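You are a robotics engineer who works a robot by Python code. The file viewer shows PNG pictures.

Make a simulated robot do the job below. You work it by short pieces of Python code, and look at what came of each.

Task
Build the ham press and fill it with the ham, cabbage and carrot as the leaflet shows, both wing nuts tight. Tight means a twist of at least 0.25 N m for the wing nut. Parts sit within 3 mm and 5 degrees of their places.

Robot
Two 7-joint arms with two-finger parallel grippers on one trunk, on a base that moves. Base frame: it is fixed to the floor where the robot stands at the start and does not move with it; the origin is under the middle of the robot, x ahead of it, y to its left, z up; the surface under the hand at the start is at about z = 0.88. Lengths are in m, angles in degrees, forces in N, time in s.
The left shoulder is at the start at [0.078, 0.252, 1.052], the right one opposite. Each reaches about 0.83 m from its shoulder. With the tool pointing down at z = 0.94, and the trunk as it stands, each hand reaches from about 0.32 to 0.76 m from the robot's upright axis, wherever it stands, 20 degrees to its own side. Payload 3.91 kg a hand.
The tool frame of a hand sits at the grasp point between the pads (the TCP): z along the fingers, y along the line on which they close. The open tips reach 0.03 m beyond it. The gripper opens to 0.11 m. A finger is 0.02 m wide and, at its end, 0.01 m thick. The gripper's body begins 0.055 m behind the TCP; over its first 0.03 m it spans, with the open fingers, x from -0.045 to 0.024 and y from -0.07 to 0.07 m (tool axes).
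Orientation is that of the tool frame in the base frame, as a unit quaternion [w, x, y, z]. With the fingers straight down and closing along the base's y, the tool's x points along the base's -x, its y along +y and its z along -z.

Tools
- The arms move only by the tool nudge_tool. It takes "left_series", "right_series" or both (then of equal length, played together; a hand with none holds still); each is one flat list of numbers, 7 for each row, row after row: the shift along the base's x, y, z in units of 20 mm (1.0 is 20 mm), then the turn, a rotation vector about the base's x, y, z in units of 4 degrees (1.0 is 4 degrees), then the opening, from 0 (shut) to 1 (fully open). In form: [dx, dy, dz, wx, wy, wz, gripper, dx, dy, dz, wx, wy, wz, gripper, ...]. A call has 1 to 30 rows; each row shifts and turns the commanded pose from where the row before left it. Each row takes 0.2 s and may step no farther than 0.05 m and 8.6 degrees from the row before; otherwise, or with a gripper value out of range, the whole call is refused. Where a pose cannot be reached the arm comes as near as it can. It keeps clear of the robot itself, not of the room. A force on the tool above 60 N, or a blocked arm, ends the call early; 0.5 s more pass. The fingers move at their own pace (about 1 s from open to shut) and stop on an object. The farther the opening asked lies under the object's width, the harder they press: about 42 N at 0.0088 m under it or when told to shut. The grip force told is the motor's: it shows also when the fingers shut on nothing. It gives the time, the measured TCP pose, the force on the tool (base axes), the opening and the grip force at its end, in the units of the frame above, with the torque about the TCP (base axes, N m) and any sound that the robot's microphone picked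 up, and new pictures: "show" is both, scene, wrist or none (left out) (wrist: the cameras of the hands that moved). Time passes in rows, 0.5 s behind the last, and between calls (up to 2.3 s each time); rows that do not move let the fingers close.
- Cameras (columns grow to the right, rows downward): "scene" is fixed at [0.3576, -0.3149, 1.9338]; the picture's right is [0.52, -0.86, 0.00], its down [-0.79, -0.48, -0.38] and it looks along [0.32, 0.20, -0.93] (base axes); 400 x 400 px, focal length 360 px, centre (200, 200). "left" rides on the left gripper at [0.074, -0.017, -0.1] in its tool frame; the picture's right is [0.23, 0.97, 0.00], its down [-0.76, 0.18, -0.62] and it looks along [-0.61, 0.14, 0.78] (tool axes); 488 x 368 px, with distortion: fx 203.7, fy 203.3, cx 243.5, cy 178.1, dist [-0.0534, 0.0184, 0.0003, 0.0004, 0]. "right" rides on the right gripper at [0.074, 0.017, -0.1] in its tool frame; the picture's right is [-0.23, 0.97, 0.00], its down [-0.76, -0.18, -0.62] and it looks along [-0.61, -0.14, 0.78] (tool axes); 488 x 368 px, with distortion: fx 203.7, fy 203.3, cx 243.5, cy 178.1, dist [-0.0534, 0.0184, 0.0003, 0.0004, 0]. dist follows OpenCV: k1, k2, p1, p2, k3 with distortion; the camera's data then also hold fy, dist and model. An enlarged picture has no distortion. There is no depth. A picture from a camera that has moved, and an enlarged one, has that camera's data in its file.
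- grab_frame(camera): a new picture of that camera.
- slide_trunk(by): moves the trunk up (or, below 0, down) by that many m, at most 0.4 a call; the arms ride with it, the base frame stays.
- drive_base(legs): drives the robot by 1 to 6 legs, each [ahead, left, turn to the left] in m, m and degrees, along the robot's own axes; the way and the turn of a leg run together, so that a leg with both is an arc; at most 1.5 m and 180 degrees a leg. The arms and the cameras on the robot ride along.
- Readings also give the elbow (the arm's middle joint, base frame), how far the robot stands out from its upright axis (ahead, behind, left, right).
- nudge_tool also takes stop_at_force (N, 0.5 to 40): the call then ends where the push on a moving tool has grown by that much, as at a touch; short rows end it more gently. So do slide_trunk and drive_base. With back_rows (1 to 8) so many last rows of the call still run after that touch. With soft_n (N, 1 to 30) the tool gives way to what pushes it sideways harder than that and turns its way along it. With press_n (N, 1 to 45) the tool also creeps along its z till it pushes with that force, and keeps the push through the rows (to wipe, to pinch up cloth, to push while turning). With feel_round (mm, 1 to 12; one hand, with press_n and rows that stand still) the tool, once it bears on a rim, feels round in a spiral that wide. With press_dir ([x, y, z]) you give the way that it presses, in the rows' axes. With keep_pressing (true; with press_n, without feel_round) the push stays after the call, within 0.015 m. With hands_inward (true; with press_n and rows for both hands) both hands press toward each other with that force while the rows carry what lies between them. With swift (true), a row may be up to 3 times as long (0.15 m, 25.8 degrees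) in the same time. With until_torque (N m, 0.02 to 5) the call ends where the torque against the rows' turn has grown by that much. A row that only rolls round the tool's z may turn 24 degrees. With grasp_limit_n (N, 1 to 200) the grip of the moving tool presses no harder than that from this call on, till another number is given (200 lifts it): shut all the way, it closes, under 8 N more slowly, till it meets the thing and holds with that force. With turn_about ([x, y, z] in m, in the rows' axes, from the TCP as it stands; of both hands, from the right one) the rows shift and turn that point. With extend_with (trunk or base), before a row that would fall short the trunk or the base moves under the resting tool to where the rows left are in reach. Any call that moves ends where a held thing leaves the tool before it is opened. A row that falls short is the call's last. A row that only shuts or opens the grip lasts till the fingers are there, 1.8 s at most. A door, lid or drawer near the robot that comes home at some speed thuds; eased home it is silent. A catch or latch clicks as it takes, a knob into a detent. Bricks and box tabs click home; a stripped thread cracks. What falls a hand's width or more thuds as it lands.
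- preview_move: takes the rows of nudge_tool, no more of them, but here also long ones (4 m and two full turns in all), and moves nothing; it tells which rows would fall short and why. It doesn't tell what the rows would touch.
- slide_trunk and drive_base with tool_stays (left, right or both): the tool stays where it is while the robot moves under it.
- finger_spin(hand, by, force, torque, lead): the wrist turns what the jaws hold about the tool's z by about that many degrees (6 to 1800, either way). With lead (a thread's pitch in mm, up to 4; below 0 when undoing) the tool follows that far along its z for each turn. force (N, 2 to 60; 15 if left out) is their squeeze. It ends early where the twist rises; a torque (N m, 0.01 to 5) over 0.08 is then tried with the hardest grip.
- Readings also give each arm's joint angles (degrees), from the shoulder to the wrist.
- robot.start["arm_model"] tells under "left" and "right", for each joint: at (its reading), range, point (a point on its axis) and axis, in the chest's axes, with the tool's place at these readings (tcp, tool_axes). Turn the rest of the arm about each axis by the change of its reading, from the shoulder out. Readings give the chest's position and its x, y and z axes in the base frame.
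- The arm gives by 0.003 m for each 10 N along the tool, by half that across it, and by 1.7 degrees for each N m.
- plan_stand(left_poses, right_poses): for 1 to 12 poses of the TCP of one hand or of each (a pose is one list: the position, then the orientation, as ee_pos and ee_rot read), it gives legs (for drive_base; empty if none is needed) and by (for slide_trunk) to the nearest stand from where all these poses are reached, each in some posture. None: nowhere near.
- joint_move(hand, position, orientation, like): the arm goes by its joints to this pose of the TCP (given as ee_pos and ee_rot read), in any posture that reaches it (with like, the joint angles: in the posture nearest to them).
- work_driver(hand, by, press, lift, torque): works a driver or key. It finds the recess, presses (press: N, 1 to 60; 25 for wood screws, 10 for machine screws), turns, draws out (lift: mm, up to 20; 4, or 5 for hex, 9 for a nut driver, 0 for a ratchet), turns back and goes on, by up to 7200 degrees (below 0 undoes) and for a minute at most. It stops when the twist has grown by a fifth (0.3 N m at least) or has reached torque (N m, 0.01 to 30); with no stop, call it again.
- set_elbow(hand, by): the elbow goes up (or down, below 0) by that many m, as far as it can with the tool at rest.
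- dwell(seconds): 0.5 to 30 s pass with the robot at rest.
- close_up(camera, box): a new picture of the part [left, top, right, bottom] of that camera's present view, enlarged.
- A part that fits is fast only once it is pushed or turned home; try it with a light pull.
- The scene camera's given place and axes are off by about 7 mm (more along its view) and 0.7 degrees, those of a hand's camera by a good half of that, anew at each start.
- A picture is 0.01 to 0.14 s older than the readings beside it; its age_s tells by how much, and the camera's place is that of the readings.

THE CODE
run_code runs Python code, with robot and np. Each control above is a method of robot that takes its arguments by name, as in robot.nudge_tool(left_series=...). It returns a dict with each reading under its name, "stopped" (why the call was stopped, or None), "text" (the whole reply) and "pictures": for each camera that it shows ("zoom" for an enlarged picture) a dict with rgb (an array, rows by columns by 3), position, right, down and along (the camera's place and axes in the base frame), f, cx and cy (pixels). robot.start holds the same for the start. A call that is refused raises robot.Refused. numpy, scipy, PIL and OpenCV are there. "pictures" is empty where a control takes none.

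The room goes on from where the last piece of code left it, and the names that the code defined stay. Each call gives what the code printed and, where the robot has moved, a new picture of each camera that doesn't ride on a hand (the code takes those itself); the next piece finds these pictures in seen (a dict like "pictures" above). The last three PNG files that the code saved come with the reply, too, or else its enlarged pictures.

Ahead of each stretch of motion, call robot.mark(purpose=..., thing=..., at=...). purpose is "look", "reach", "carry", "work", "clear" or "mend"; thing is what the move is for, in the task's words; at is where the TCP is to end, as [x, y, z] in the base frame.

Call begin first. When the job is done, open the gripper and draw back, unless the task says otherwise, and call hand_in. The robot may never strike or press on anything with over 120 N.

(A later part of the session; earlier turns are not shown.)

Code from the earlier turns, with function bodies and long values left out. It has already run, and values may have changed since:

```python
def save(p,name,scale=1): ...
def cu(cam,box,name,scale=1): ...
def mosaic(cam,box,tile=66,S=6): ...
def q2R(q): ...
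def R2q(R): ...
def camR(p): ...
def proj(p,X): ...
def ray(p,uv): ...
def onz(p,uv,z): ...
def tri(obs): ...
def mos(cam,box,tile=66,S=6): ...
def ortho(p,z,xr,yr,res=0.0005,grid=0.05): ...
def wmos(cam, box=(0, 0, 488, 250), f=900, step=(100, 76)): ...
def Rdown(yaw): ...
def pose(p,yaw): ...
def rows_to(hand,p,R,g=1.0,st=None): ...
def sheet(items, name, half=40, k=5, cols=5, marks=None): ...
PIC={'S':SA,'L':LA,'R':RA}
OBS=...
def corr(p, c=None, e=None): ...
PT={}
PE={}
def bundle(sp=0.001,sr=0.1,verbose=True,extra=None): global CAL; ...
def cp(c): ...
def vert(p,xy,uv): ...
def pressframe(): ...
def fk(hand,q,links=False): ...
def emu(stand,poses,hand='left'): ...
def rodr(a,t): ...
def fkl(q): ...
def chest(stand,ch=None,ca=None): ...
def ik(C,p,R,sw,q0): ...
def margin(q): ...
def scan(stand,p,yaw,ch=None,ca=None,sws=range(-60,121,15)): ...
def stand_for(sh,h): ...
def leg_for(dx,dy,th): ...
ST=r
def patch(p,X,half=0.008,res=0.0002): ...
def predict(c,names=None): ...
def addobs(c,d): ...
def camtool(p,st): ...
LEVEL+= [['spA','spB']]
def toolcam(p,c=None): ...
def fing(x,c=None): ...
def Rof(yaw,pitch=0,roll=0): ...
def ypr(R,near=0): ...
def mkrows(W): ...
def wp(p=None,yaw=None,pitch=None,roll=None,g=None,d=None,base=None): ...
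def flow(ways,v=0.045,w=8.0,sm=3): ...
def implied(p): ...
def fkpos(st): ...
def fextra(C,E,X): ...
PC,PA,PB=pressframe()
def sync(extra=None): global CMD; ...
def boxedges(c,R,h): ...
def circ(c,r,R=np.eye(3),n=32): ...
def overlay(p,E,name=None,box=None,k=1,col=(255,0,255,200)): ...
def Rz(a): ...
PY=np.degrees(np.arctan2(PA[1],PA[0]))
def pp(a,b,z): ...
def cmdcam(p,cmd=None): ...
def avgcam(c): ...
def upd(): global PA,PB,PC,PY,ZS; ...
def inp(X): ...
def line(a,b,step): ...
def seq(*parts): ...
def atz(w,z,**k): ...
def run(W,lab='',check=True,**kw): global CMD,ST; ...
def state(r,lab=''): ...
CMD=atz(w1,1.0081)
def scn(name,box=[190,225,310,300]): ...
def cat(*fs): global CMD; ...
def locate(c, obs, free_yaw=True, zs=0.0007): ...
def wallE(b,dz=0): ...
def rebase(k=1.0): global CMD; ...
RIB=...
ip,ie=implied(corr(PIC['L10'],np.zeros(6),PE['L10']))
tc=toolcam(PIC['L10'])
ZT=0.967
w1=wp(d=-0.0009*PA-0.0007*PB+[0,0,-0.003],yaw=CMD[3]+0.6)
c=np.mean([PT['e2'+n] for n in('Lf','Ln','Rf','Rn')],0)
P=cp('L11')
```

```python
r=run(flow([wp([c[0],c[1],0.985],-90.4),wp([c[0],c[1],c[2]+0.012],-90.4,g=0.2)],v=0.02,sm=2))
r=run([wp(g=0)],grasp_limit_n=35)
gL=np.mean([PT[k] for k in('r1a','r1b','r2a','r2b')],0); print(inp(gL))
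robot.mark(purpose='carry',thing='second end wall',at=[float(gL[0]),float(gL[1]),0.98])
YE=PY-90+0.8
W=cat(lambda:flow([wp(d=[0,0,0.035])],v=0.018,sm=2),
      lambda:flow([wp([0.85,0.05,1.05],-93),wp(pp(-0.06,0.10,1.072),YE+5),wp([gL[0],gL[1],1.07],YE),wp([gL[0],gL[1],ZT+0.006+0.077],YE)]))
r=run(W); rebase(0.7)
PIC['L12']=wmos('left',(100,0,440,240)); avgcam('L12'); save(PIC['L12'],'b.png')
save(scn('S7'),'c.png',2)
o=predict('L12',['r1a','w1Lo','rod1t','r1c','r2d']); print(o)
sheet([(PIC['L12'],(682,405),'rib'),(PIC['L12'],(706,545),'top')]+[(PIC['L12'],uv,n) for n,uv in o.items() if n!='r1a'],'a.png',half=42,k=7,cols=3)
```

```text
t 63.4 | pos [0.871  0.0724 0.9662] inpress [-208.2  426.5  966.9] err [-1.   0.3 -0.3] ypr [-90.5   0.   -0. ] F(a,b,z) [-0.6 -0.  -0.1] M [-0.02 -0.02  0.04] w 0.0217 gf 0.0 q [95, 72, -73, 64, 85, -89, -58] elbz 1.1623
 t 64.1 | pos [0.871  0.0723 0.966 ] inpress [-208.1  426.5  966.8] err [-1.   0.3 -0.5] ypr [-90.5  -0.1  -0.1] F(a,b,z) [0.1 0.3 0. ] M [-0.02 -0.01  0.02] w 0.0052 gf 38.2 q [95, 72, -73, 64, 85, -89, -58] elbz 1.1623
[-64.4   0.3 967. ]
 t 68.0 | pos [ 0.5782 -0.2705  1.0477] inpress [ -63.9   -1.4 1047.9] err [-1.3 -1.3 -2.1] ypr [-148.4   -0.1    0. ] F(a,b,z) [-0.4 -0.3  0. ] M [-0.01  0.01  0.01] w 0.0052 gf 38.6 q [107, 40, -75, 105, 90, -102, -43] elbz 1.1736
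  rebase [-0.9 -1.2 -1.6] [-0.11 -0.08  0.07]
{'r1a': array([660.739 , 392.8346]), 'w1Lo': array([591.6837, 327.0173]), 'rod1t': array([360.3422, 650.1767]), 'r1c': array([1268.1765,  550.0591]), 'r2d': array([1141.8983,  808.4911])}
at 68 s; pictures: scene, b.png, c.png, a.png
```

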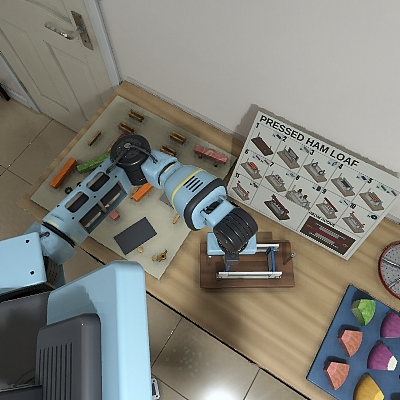

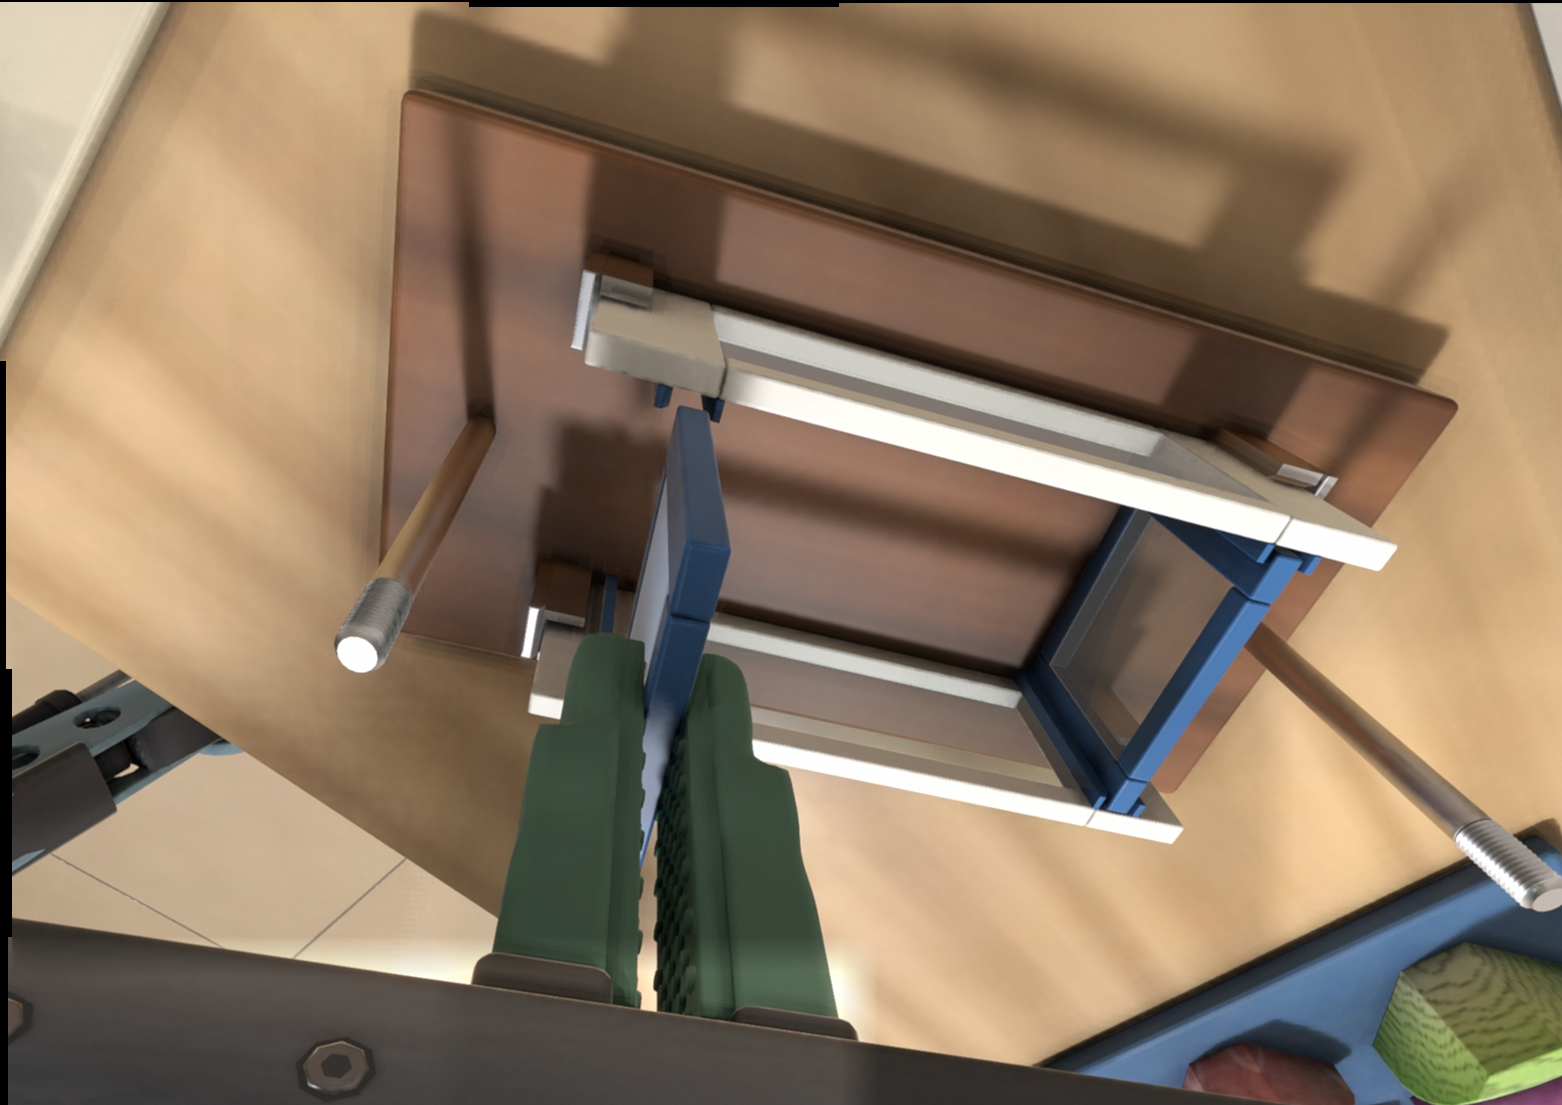

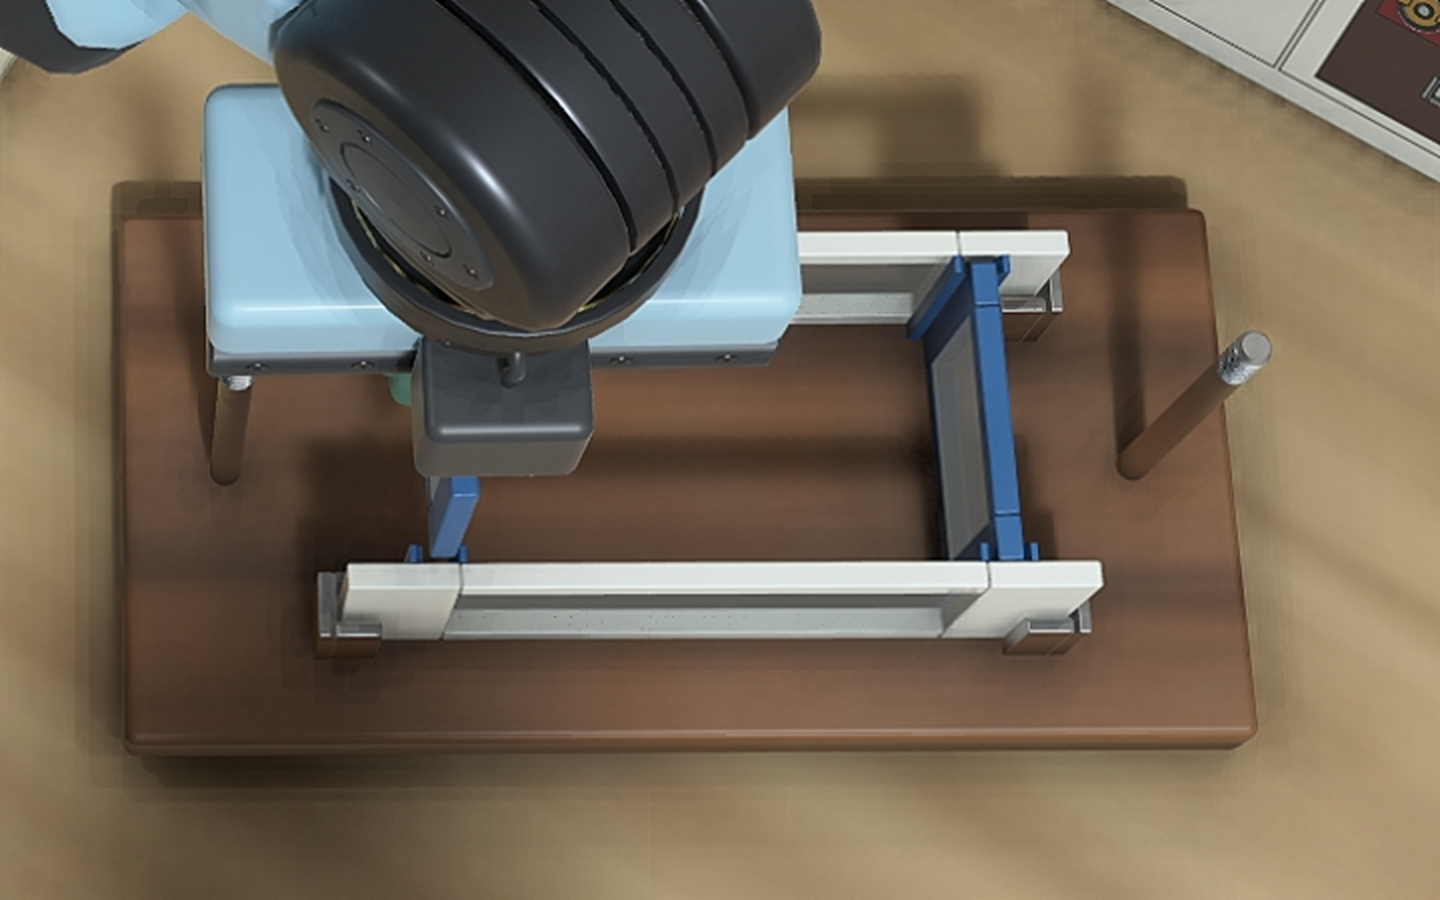

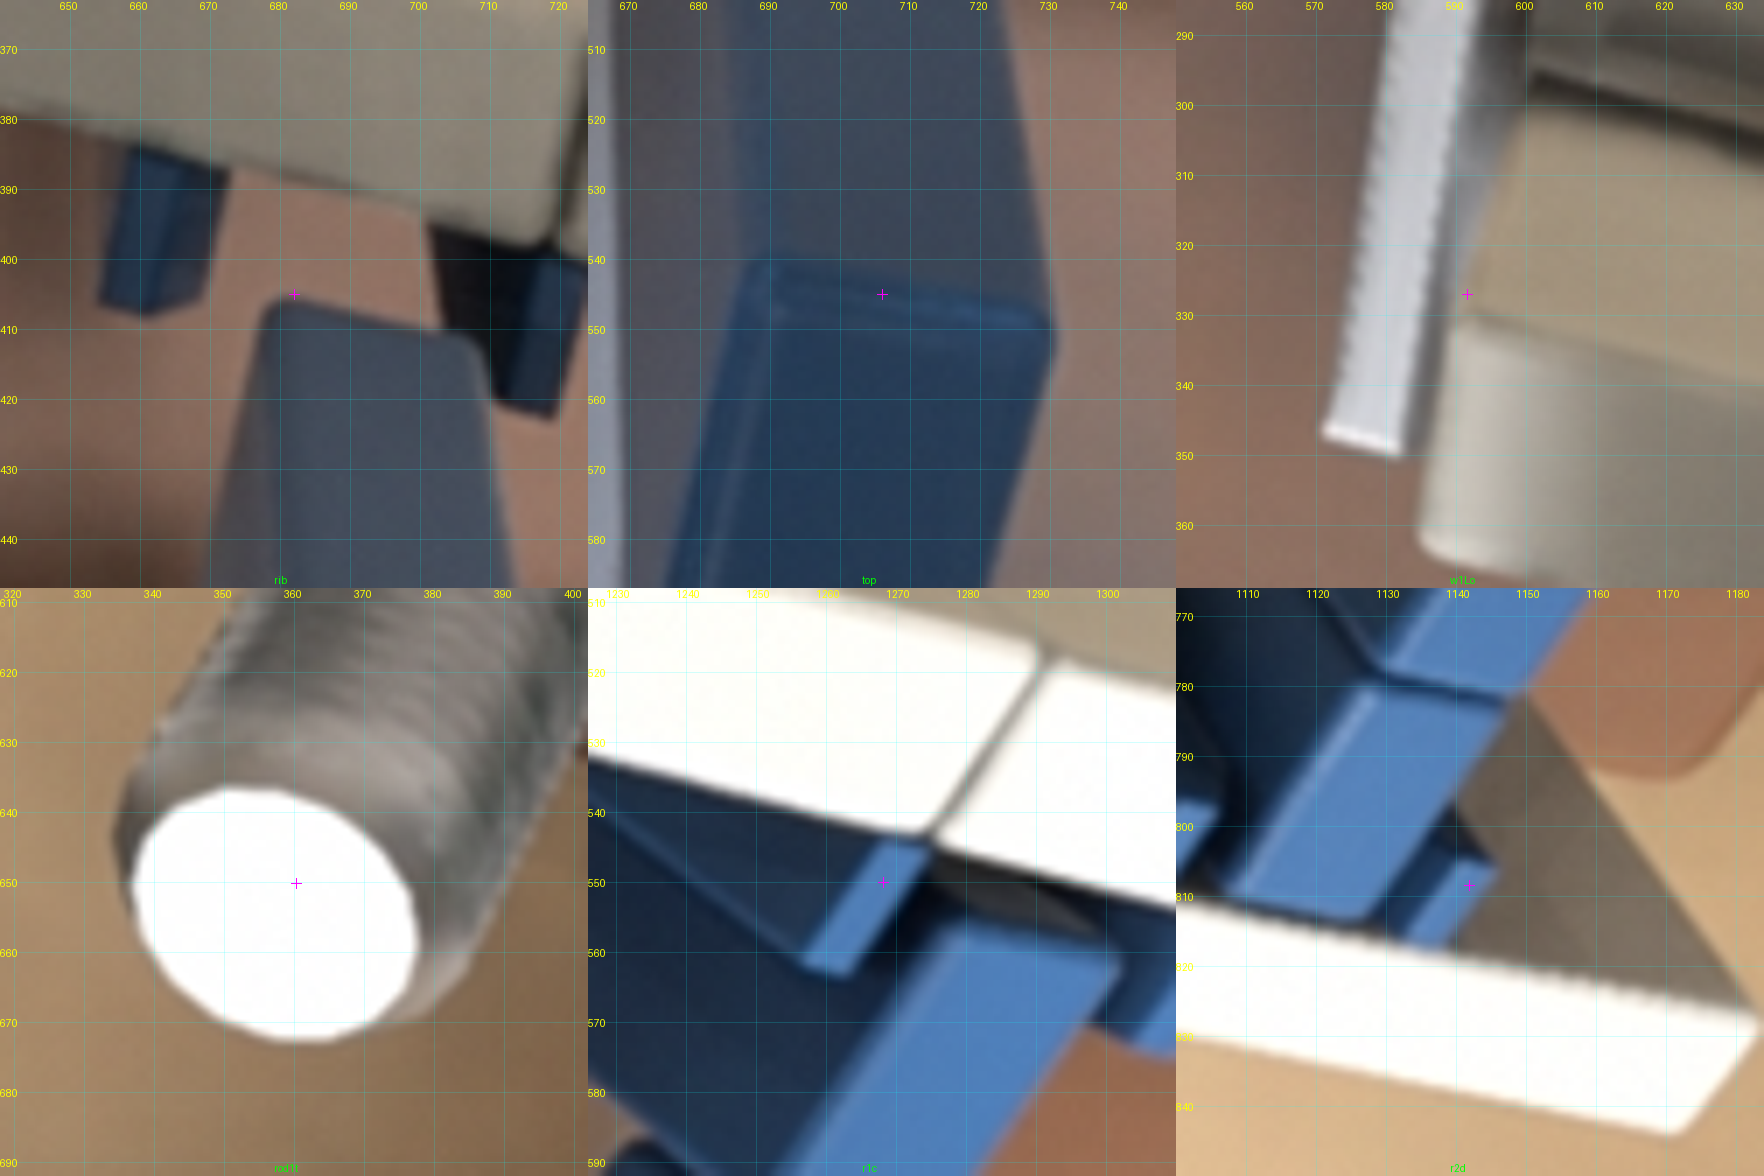

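```python
m=locate('L12',dict(r1a=(660,396),r1b=(718.5,410.5),w1Lo=(590,330.5),w1Li=(584,364),rod1t=(357.3,654.7),r1c=(1265.5,553.3),r2d=(1139,811.5),w2Ri=(1183.5,827),w2Ro=(1172,844.5)))
q=corr(cmdcam(PIC['L12'],m))
for uv,z in [((686,538.5),0.0113),((732,547),0.0113),((677.5,405),0.0763),((708.5,411.5),0.0763)]: print(onz(tc,uv,z),inp(onz(q,uv,m[2]-z)))
sheet([(PIC['S7'],(225,265),'e')],'b.png',half=35,k=12)
for uv,z in [((215,278.5),0.0763),((228,278.5),0.0763)]: print('scene',inp(onz(cp('S7'),uv,m[2]-z)))
```

```text
located [ -63.7   -0.4 1048.5] [-89.1   -0.13  -0.06] res [-1.  -0.5 -0.4  0.8  0.  -0.9 -0.6  1.3  0.9 -1.2 -0.4  0.4 -0.4 -0.8  1.7  0.7  0.3  0.6]
[ 0.0344 -0.0032  0.0113] [ -67.4   34.  1037.2]
[0.0346 0.0027 0.0113] [ -61.5   34.3 1037.2]
[ 0.0344 -0.0032  0.0763] [-67.3  33.9 972.2]
[0.0346 0.0026 0.0763] [-61.5  34.1 972.2]
scene [-66.2 -34.6 972.2]
scene [-60.3 -34.6 972.2]
at 68 s; pictures: b.png
```

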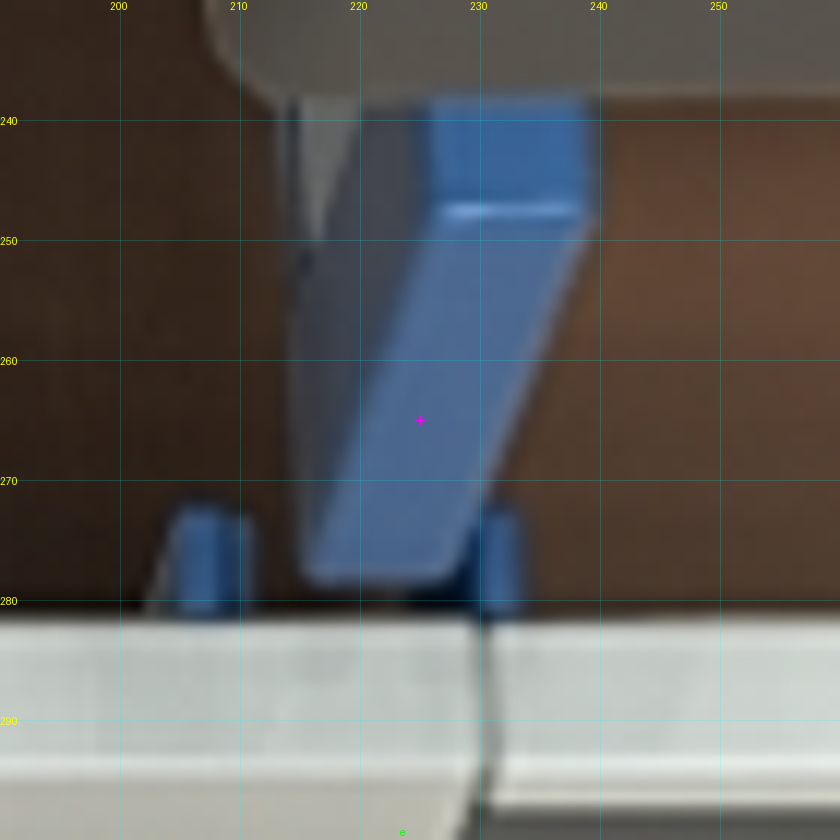

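```python
CMD[:3]=m[:3]
w1=wp(d=-0.0005*PA+0.0005*PB+[0,0,-0.002])
r=run(seq((w1,0.002),(atz(w1,1.038),0.002),(atz(w1,0.984),0.005),(atz(w1,0.9772),0.0013)),stop_at_force=7)
save(scn('S7'),'c.png',1.5)
```

```text
t 70.0 | pos [ 0.5794 -0.2703  1.0434] inpress [ -63.4    0.1 1043.1] err [ 0.3 -0.7  0. ] ypr [-148.4   -0.2    0.2] F(a,b,z) [ 0.2  0.3 -0.8] M [-0.    0.01 -0.03] w 0.0052 gf 37.9 q [106, 40, -75, 105, 89, -102, -43] elbz 1.17
   STOP stopped in row 8 (left hand): the force on the tool changed by as much as was asked; the commanded pose now lies on the row's line, as far along as the tool got
at 70 s; pictures: scene, c.png
```

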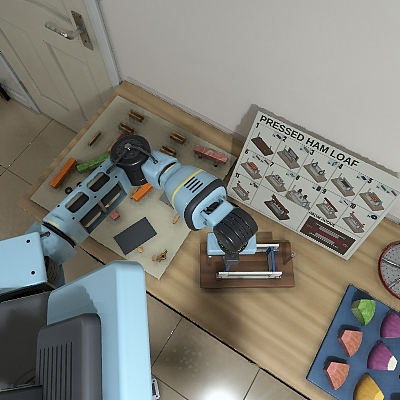

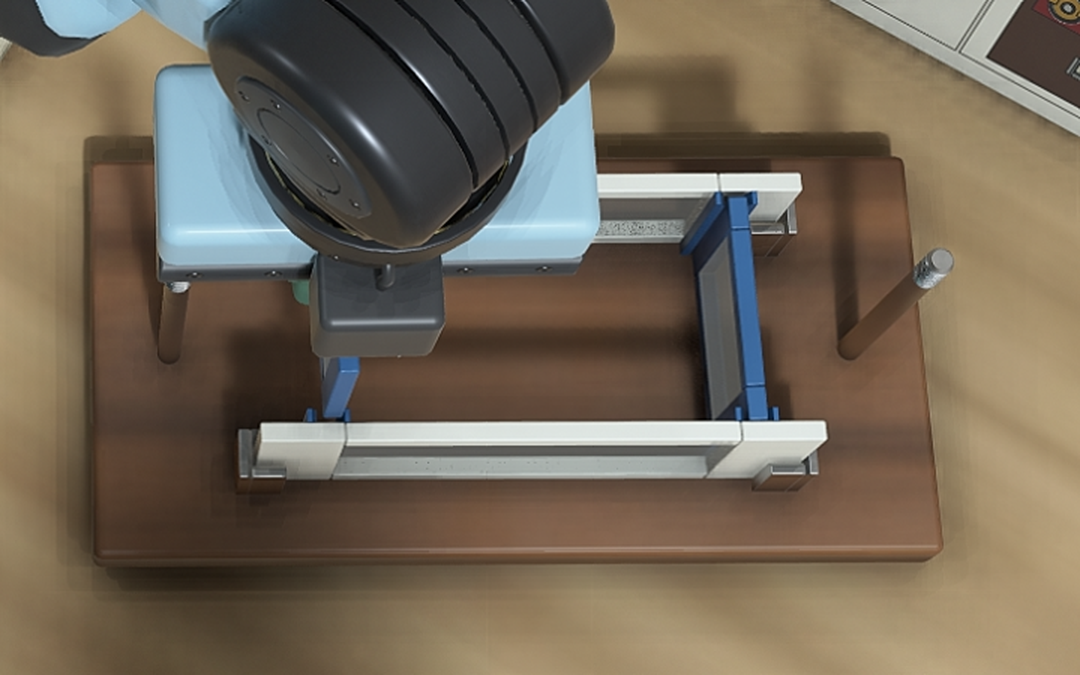

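```python
PIC['L13']=wmos('left',(160,60,340,200),f=1200,step=(82,62)); avgcam('L13'); save(PIC['L13'],'a.png')
sheet([(PIC['S7'],(225,265),'e')],'b.png',half=25,k=16)
print(predict('L13',['r1a','r1b']))
```

```text
{'r1a': array([500.3673, 161.0513]), 'r1b': array([581.108 , 182.2921])}
at 70 s; pictures: a.png, b.png
```

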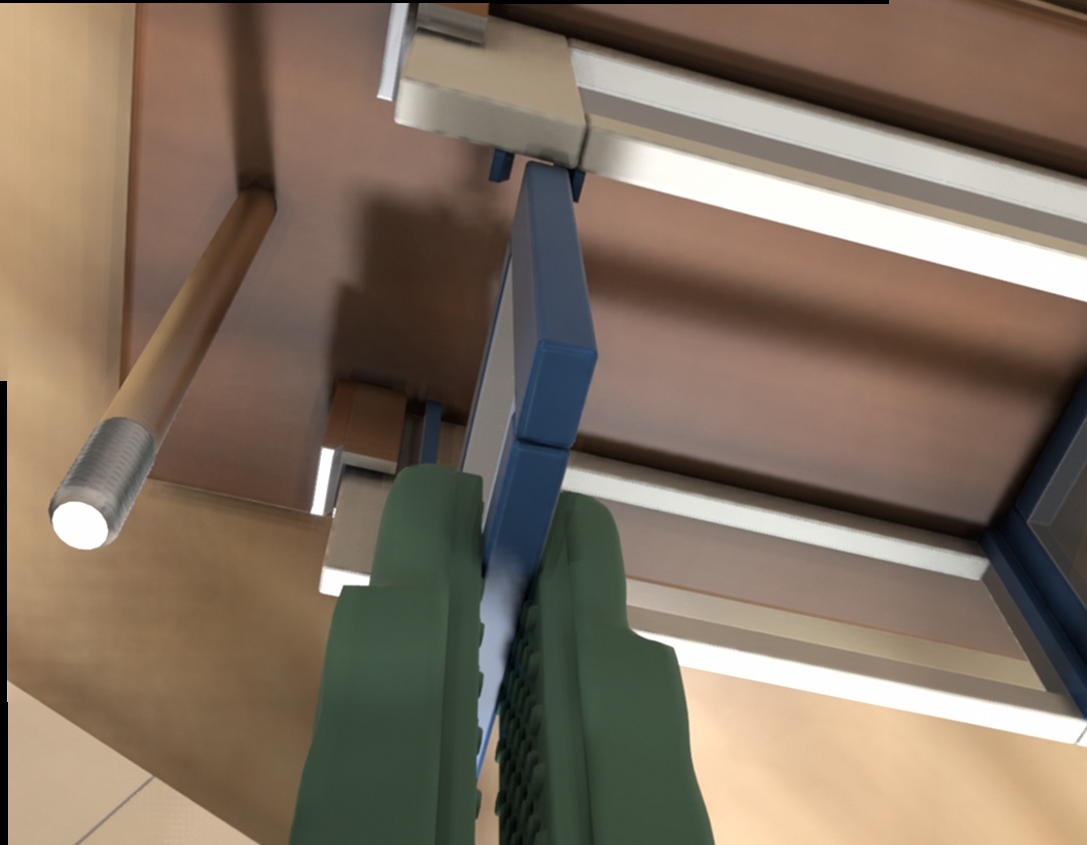

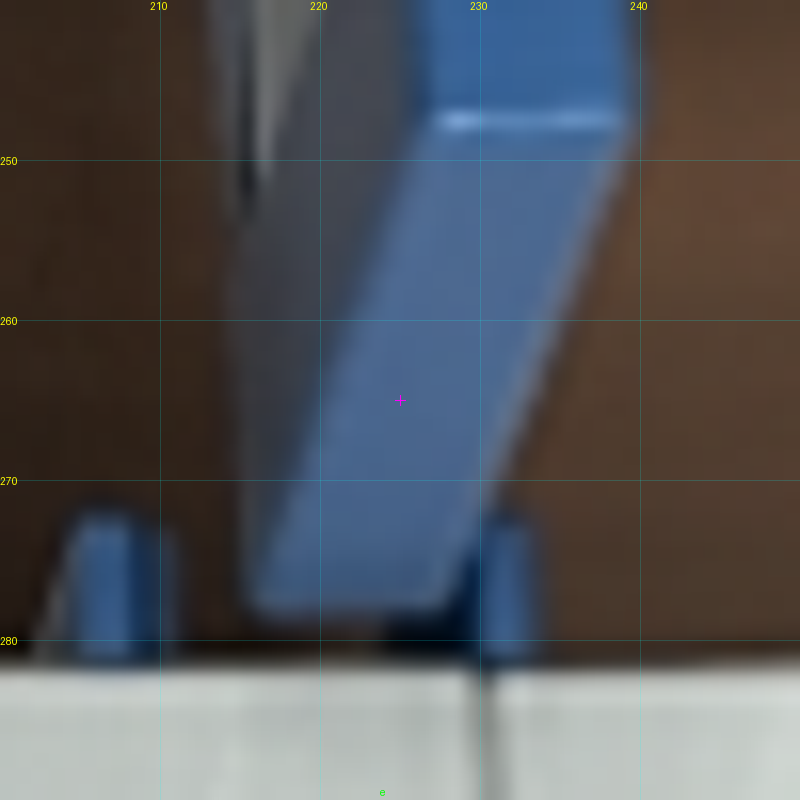

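```python
w1=wp(d=-0.0008*PA-0.0008*PB+[0,0,0.0003])
r=run([w1]+[atz(w1,z) for z in (1.0425,1.041,1.039,1.037)]+line(atz(w1,1.037),atz(w1,0.984),0.005)+line(atz(w1,0.984),atz(w1,0.9772),0.0013),stop_at_force=7)
save(scn('S7'),'c.png',1.5)
```

```text
t 74.7 | pos [ 0.5781 -0.2703  0.9778] inpress [-64.4  -1.  977.6] err [ 0.  -0.6  0.4] ypr [-148.4   -0.1    0.1] F(a,b,z) [-0.   0.7 -0.1] M [ 0.03  0.02 -0.03] w 0.0052 gf 37.5 q [99, 41, -78, 105, 83, -96, -44] elbz 1.1395
at 75 s; pictures: scene, c.png
```

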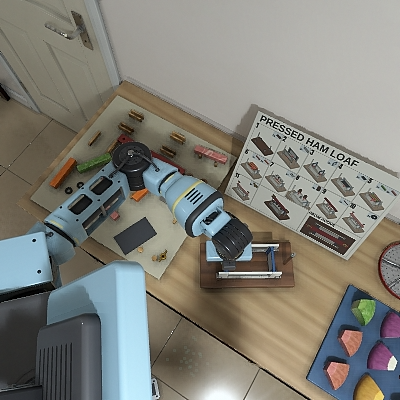

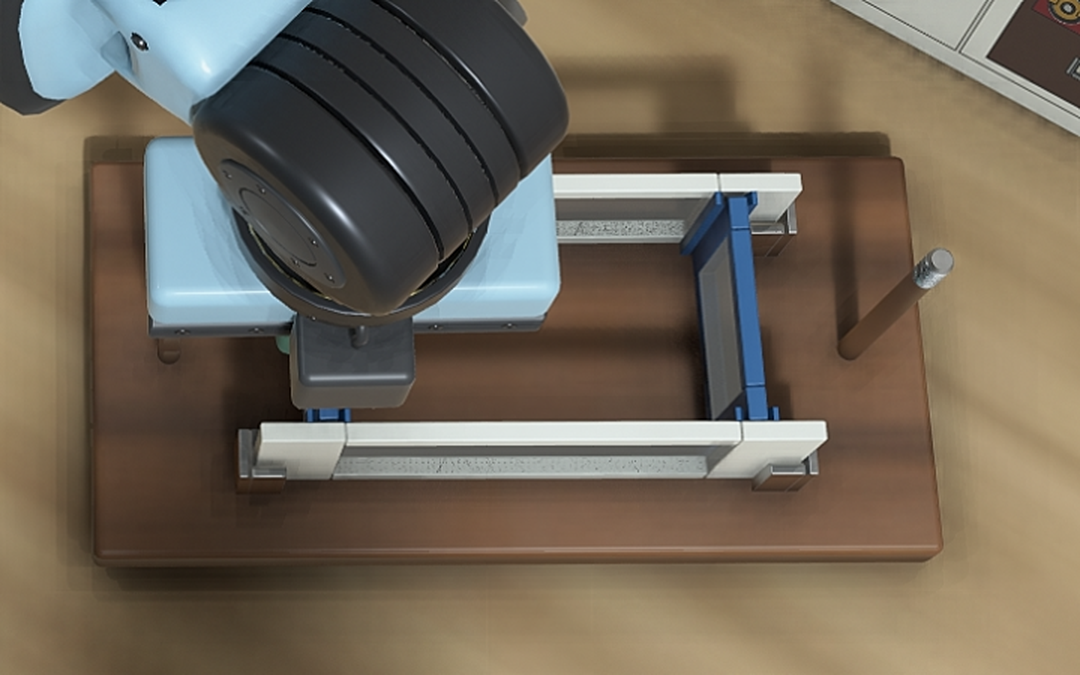

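```python
for n in ['linA','linB','linC','linD']: print(n,PT[n])
LC=np.mean([PT[n] for n in['linA','linB','linC','linD']],0)
d=(PT['linB']+PT['linD']-PT['linA']-PT['linC'])/2; e=(PT['linA']+PT['linB']-PT['linC']-PT['linD'])/2
LY=np.degrees(np.arctan2(d[1],d[0])); print(LC,LY,np.linalg.norm(d),np.linalg.norm(e)); LD=d/np.linalg.norm(d); LD[2]=0
for pch in(20,-20): print(pch,Rof(PY-180,pch)[:,2]@PA,Rof(PY-180,pch)[:,0])
def tipto(tip,yaw,pitch): return np.array(tip)-0.03*Rof(yaw,pitch)[:,2]
g=LC+0.049*LD
ways=[atz(CMD,1.06,g=0.3),wp(pp(-0.1,0.1,1.07),-170,g=0.6),wp([g[0],g[1],0.97],LY-180,g=0.75),wp([g[0],g[1],0.92])]
ways[-1][3:]=ways[-2][3:]
print(robot.preview_move(left_series=mkrows(flow(ways)))['text'])
for pch in (40,-40):
    w2=[wp([g[0],g[1],1.0],LY-180),wp(pp(0.05,0.13,1.07),PY-180),wp(tipto(pp(0.026,0,1.045),PY-180,pch),PY-180,pch),wp(tipto(pp(0.026,0,0.9745),PY-180,pch),PY-180,pch)]
    print(pch,robot.preview_move(left_series=mkrows([ways[0],ways[1],ways[2]]+w2))['text'])
```

```text
linA [0.4813 0.0585 0.8934]
linB [0.5852 0.0126 0.8934]
linC [ 0.4545 -0.0031  0.8933]
linD [ 0.558  -0.0488  0.8934]
[0.5198 0.0048 0.8934] -23.82069229696519 0.11334117868413053 0.06717221450852158
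20 0.3420201433256687 [ 0.4824 -0.8064  0.342 ]
-20 -0.3420201433256687 [ 0.4824 -0.8064 -0.342 ]
every row is in reach
40 every row is in reach
-40 left hand would fall short: row 6, 7 (row 6: joint 6, 7 at its end (1 is at the shoulder); short by 0.06 m and 19.0 degrees; no clear posture reaches the last pose from here; it does with the base 0.1 m ahead and 0.0 to the left; it does with the tool turned by [-10.0, -25.0, -14.0] degrees about the base axes; with extend_with the robot looks for a place from which the rows are in reach)
at 75 s; pictures: scene
```

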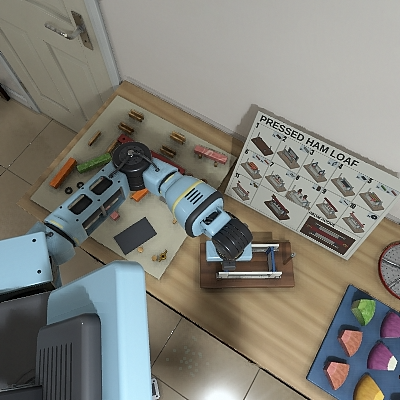

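```python
robot.mark(purpose='clear',thing='second end wall',at=[0.578,-0.27,1.04])
r=run([wp(g=0.2)])
robot.mark(purpose='reach',thing='liner',at=[g[0],g[1],0.92])
r=run(flow([atz(CMD,1.065),wp(pp(-0.09,0.10,1.07),-165,g=0.45),wp([g[0],g[1],1.0],LY-180,g=0.75),wp([g[0],g[1],0.95],LY-180,g=0.75)])); rebase(0.7)
PIC['L14']=wmos('left',(100,0,400,230)); avgcam('L14')
P=cp('L14'); overlay(P,boxedges(LC-[0,0,0.0015],Rz(LY),[0.057,0.034,0.0015]),'a.png',k=1.2)
save(scn('S8'),'c.png',2)
```

```text
t 75.2 | pos [ 0.578  -0.2703  0.9777] inpress [-64.5  -1.  977.5] err [-0.  -0.6  0.3] ypr [-148.4   -0.1    0.1] F(a,b,z) [ 0.2  0.1 -0.2] M [-0.   -0.04  0.02] w 0.0218 gf 0.1 q [99, 41, -78, 105, 83, -96, -44] elbz 1.1395
 t 78.4 | pos [ 0.5613 -0.0151  0.9493] inpress [-292.   117.   949.1] err [-2.6  0.5 -0.9] ypr [-203.8   -0.1   -0.1] F(a,b,z) [0.5 0.2 0.2] M [-0.01 -0.01 -0.01] w 0.0831 gf 0.1 q [88, 90, -77, 139, 82, -83, -112] elbz 1.1801
  rebase [-1.8  0.2 -0.9] [ 0.04  0.01 -0.13]
at 78 s; pictures: scene, a.png, c.png
```

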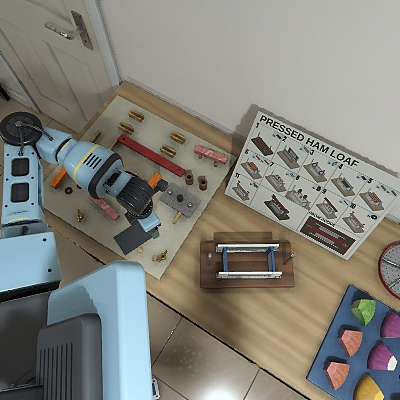

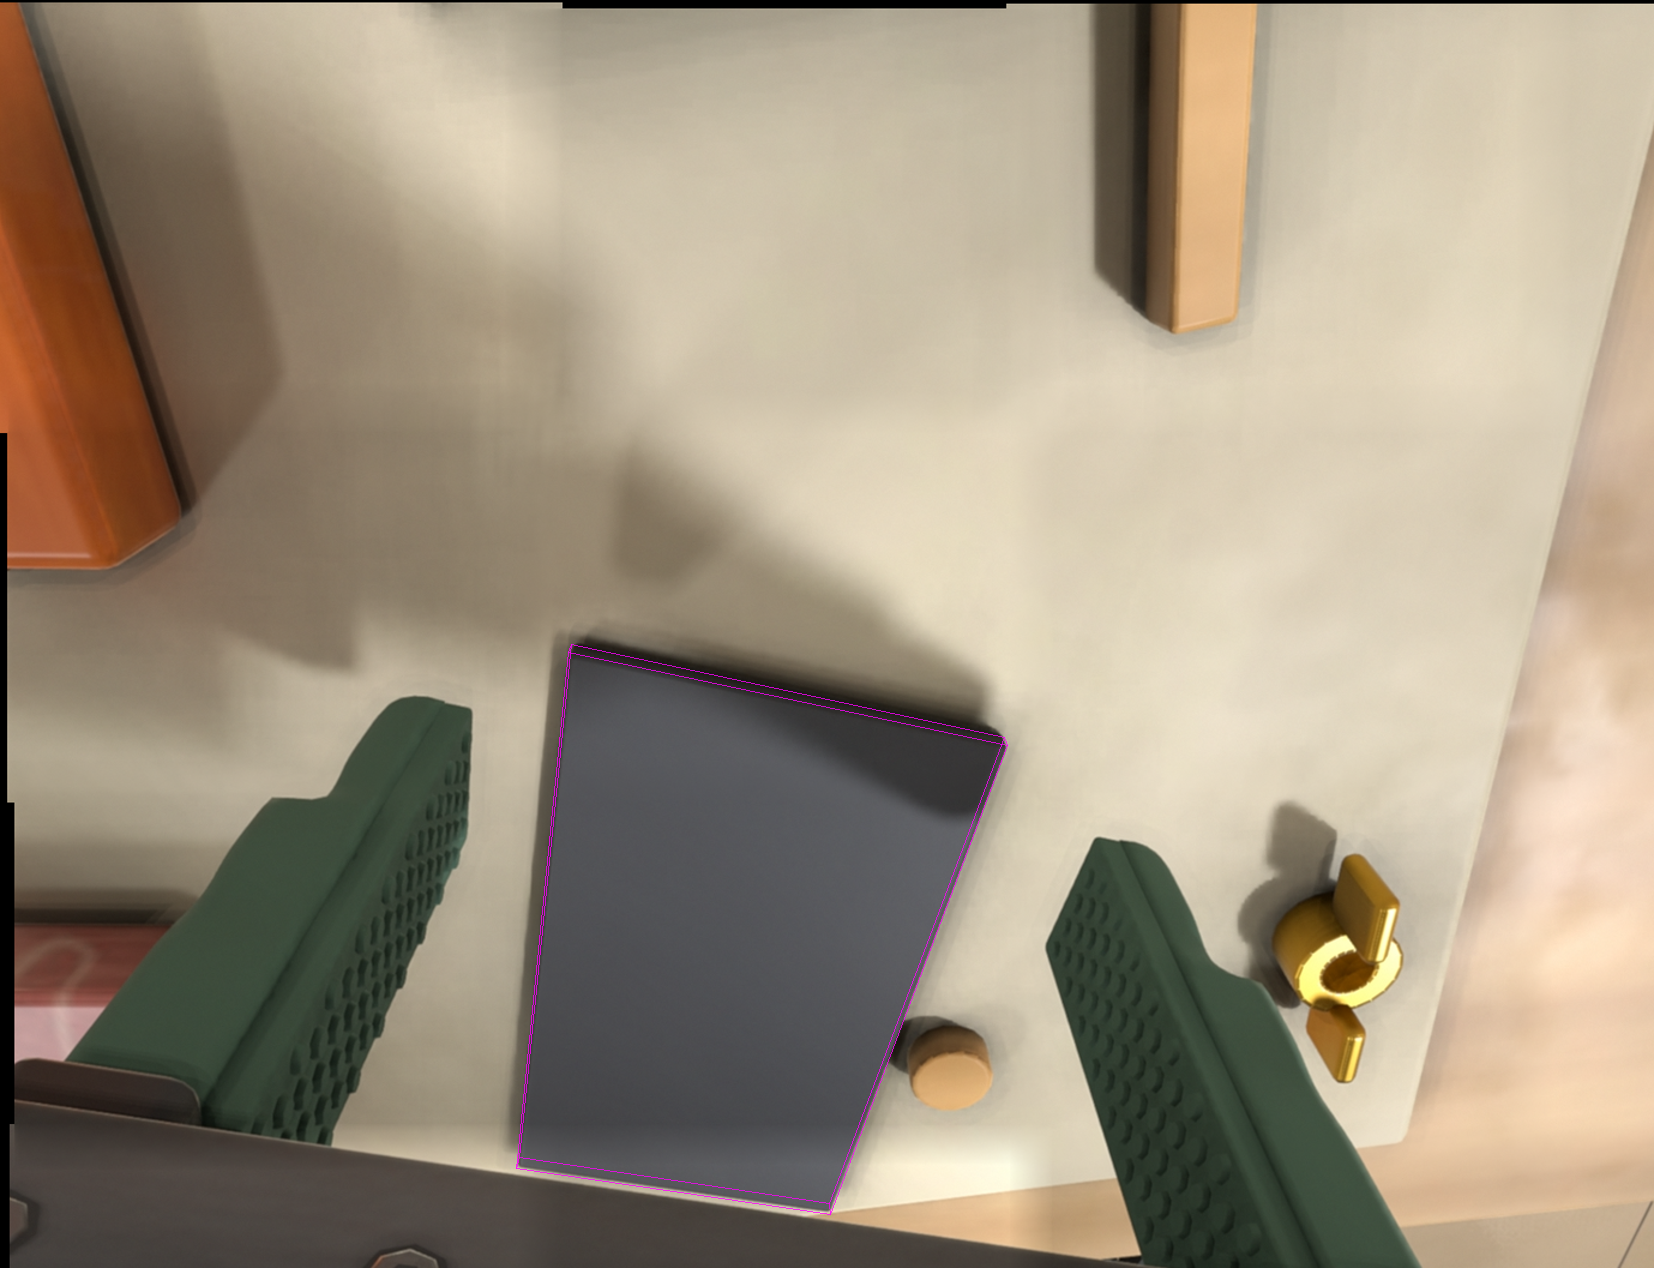

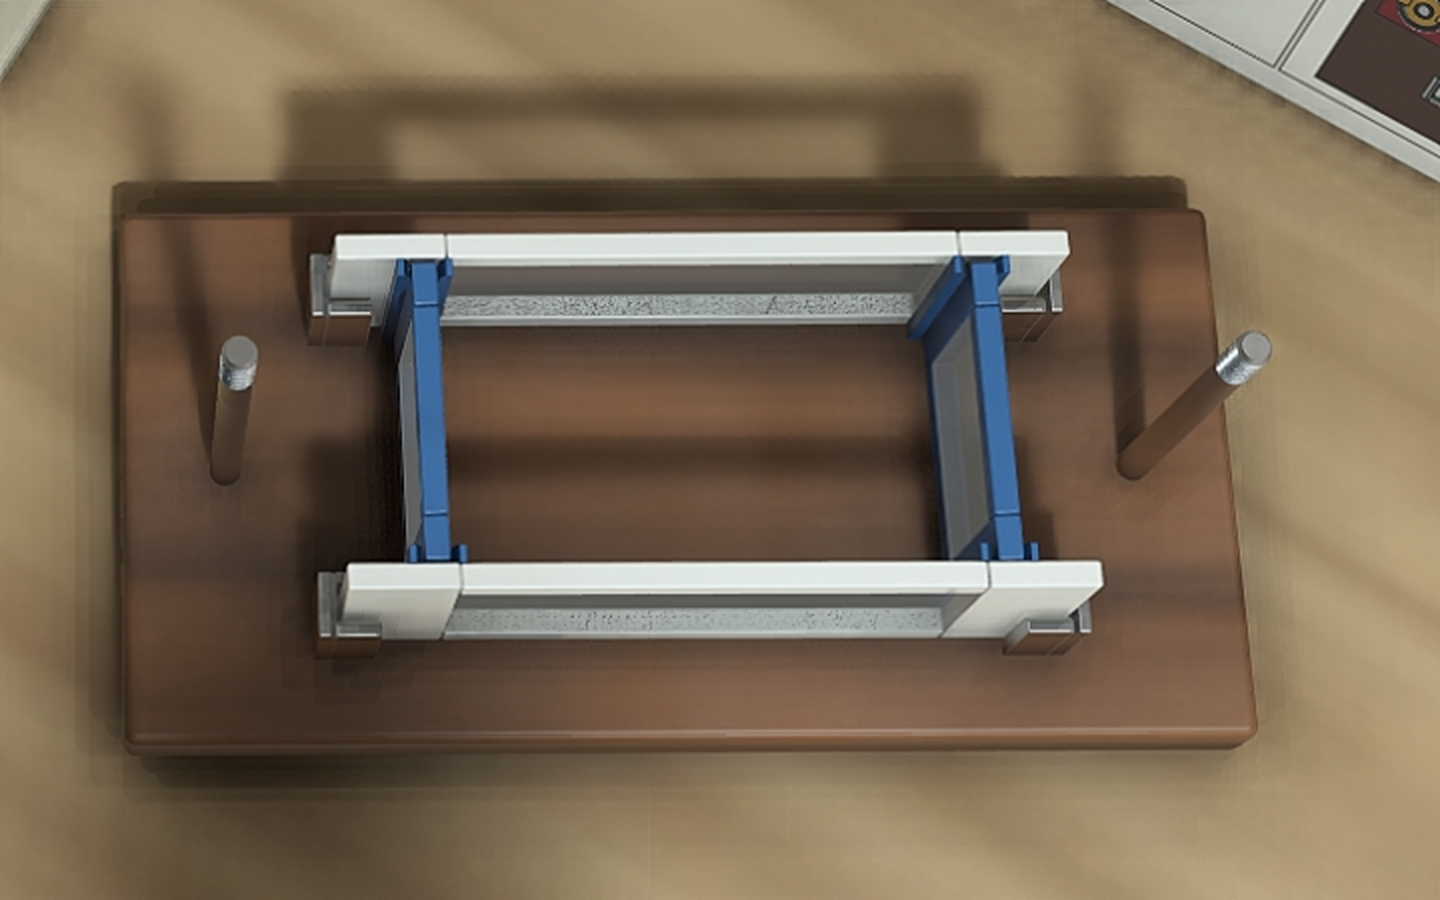

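```python
g=LC+0.0485*LD
w1=wp([g[0],g[1],0.924],g=0.72)
r=run(seq((w1,0.01)))
r=run(seq((atz(w1,0.917),0.0007)),stop_at_force=2.5)
```

```text
t 79.5 | pos [ 0.5642 -0.0157  0.9255] inpress [-290.1  118.8  925.3] err [ 0.2 -0.4  1.3] ypr [-203.9    0.    -0.1] F(a,b,z) [-0.4 -0.5 -0.1] M [0.03 0.03 0.01] w 0.0799 gf 0.1 q [85, 88, -79, 138, 78, -80, -112] elbz 1.1763
 t 82.3 | pos [ 0.5658 -0.0159  0.9202] inpress [-288.9  119.8  920.1] err [ 1.8 -0.8  0. ] ypr [-203.9    0.    -0.1] F(a,b,z) [-0.2 -0.2 -0.2] M [ 0.03  0.03 -0.01] w 0.0799 gf 0.6 q [84, 88, -80, 137, 77, -79, -112] elbz 1.1716
   STOP stopped in row 11 (left hand): the force on the tool changed by as much as was asked; the commanded pose now lies on the row's line, as far along as the tool got
at 82 s; pictures: scene
```

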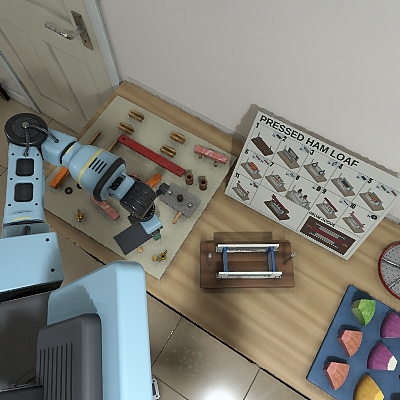

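```python
r=run([wp(g=0)],grasp_limit_n=30)
robot.mark(purpose='carry',thing='liner',at=[float(v) for v in tipto(pp(0.026,0,0.9745),PY-180,40)])
r=run(flow([wp(d=[0,0,0.04])],v=0.012,sm=2))
PIC['L15']=wmos('left',(100,60,400,230)); avgcam('L15')
tc=toolcam(PIC['L15']); overlay(tc,boxedges([-0.050,0,0.0285],np.eye(3),[0.057,0.034,0.0015]),'a.png',k=1.3)
p=mos('scene',[110,205,176,271]); p['cam']='scene'; p=corr(p); R=Rof(*CMD[3:6]); c=np.array(ST['left_ee_pos'])
overlay(p,boxedges(c+R@[-0.050,0,0.0285],R,[0.057,0.034,0.0015]),'b.png',k=2.5)
```

```text
t 83.3 | pos [ 0.5659 -0.0158  0.9202] inpress [-289.   120.   920.1] err [ 1.9 -0.7 -0. ] ypr [-203.9    0.    -0.1] F(a,b,z) [0.  0.1 0.2] M [ 0.03 -0.02  0.  ] w 0.0672 gf 26.4 q [84, 88, -80, 137, 77, -79, -112] elbz 1.1716
 t 84.7 | pos [ 0.5656 -0.0171  0.9585] inpress [-289.1  119.6  958.4] err [ 1.5 -0.8 -1.7] ypr [-203.9    0.    -0.1] F(a,b,z) [-0.3 -0.2 -0.1] M [ 0.03 -0.03 -0.01] w 0.0671 gf 26.9 q [88, 90, -75, 139, 84, -84, -113] elbz 1.1856
at 85 s; pictures: scene, a.png, b.png
```

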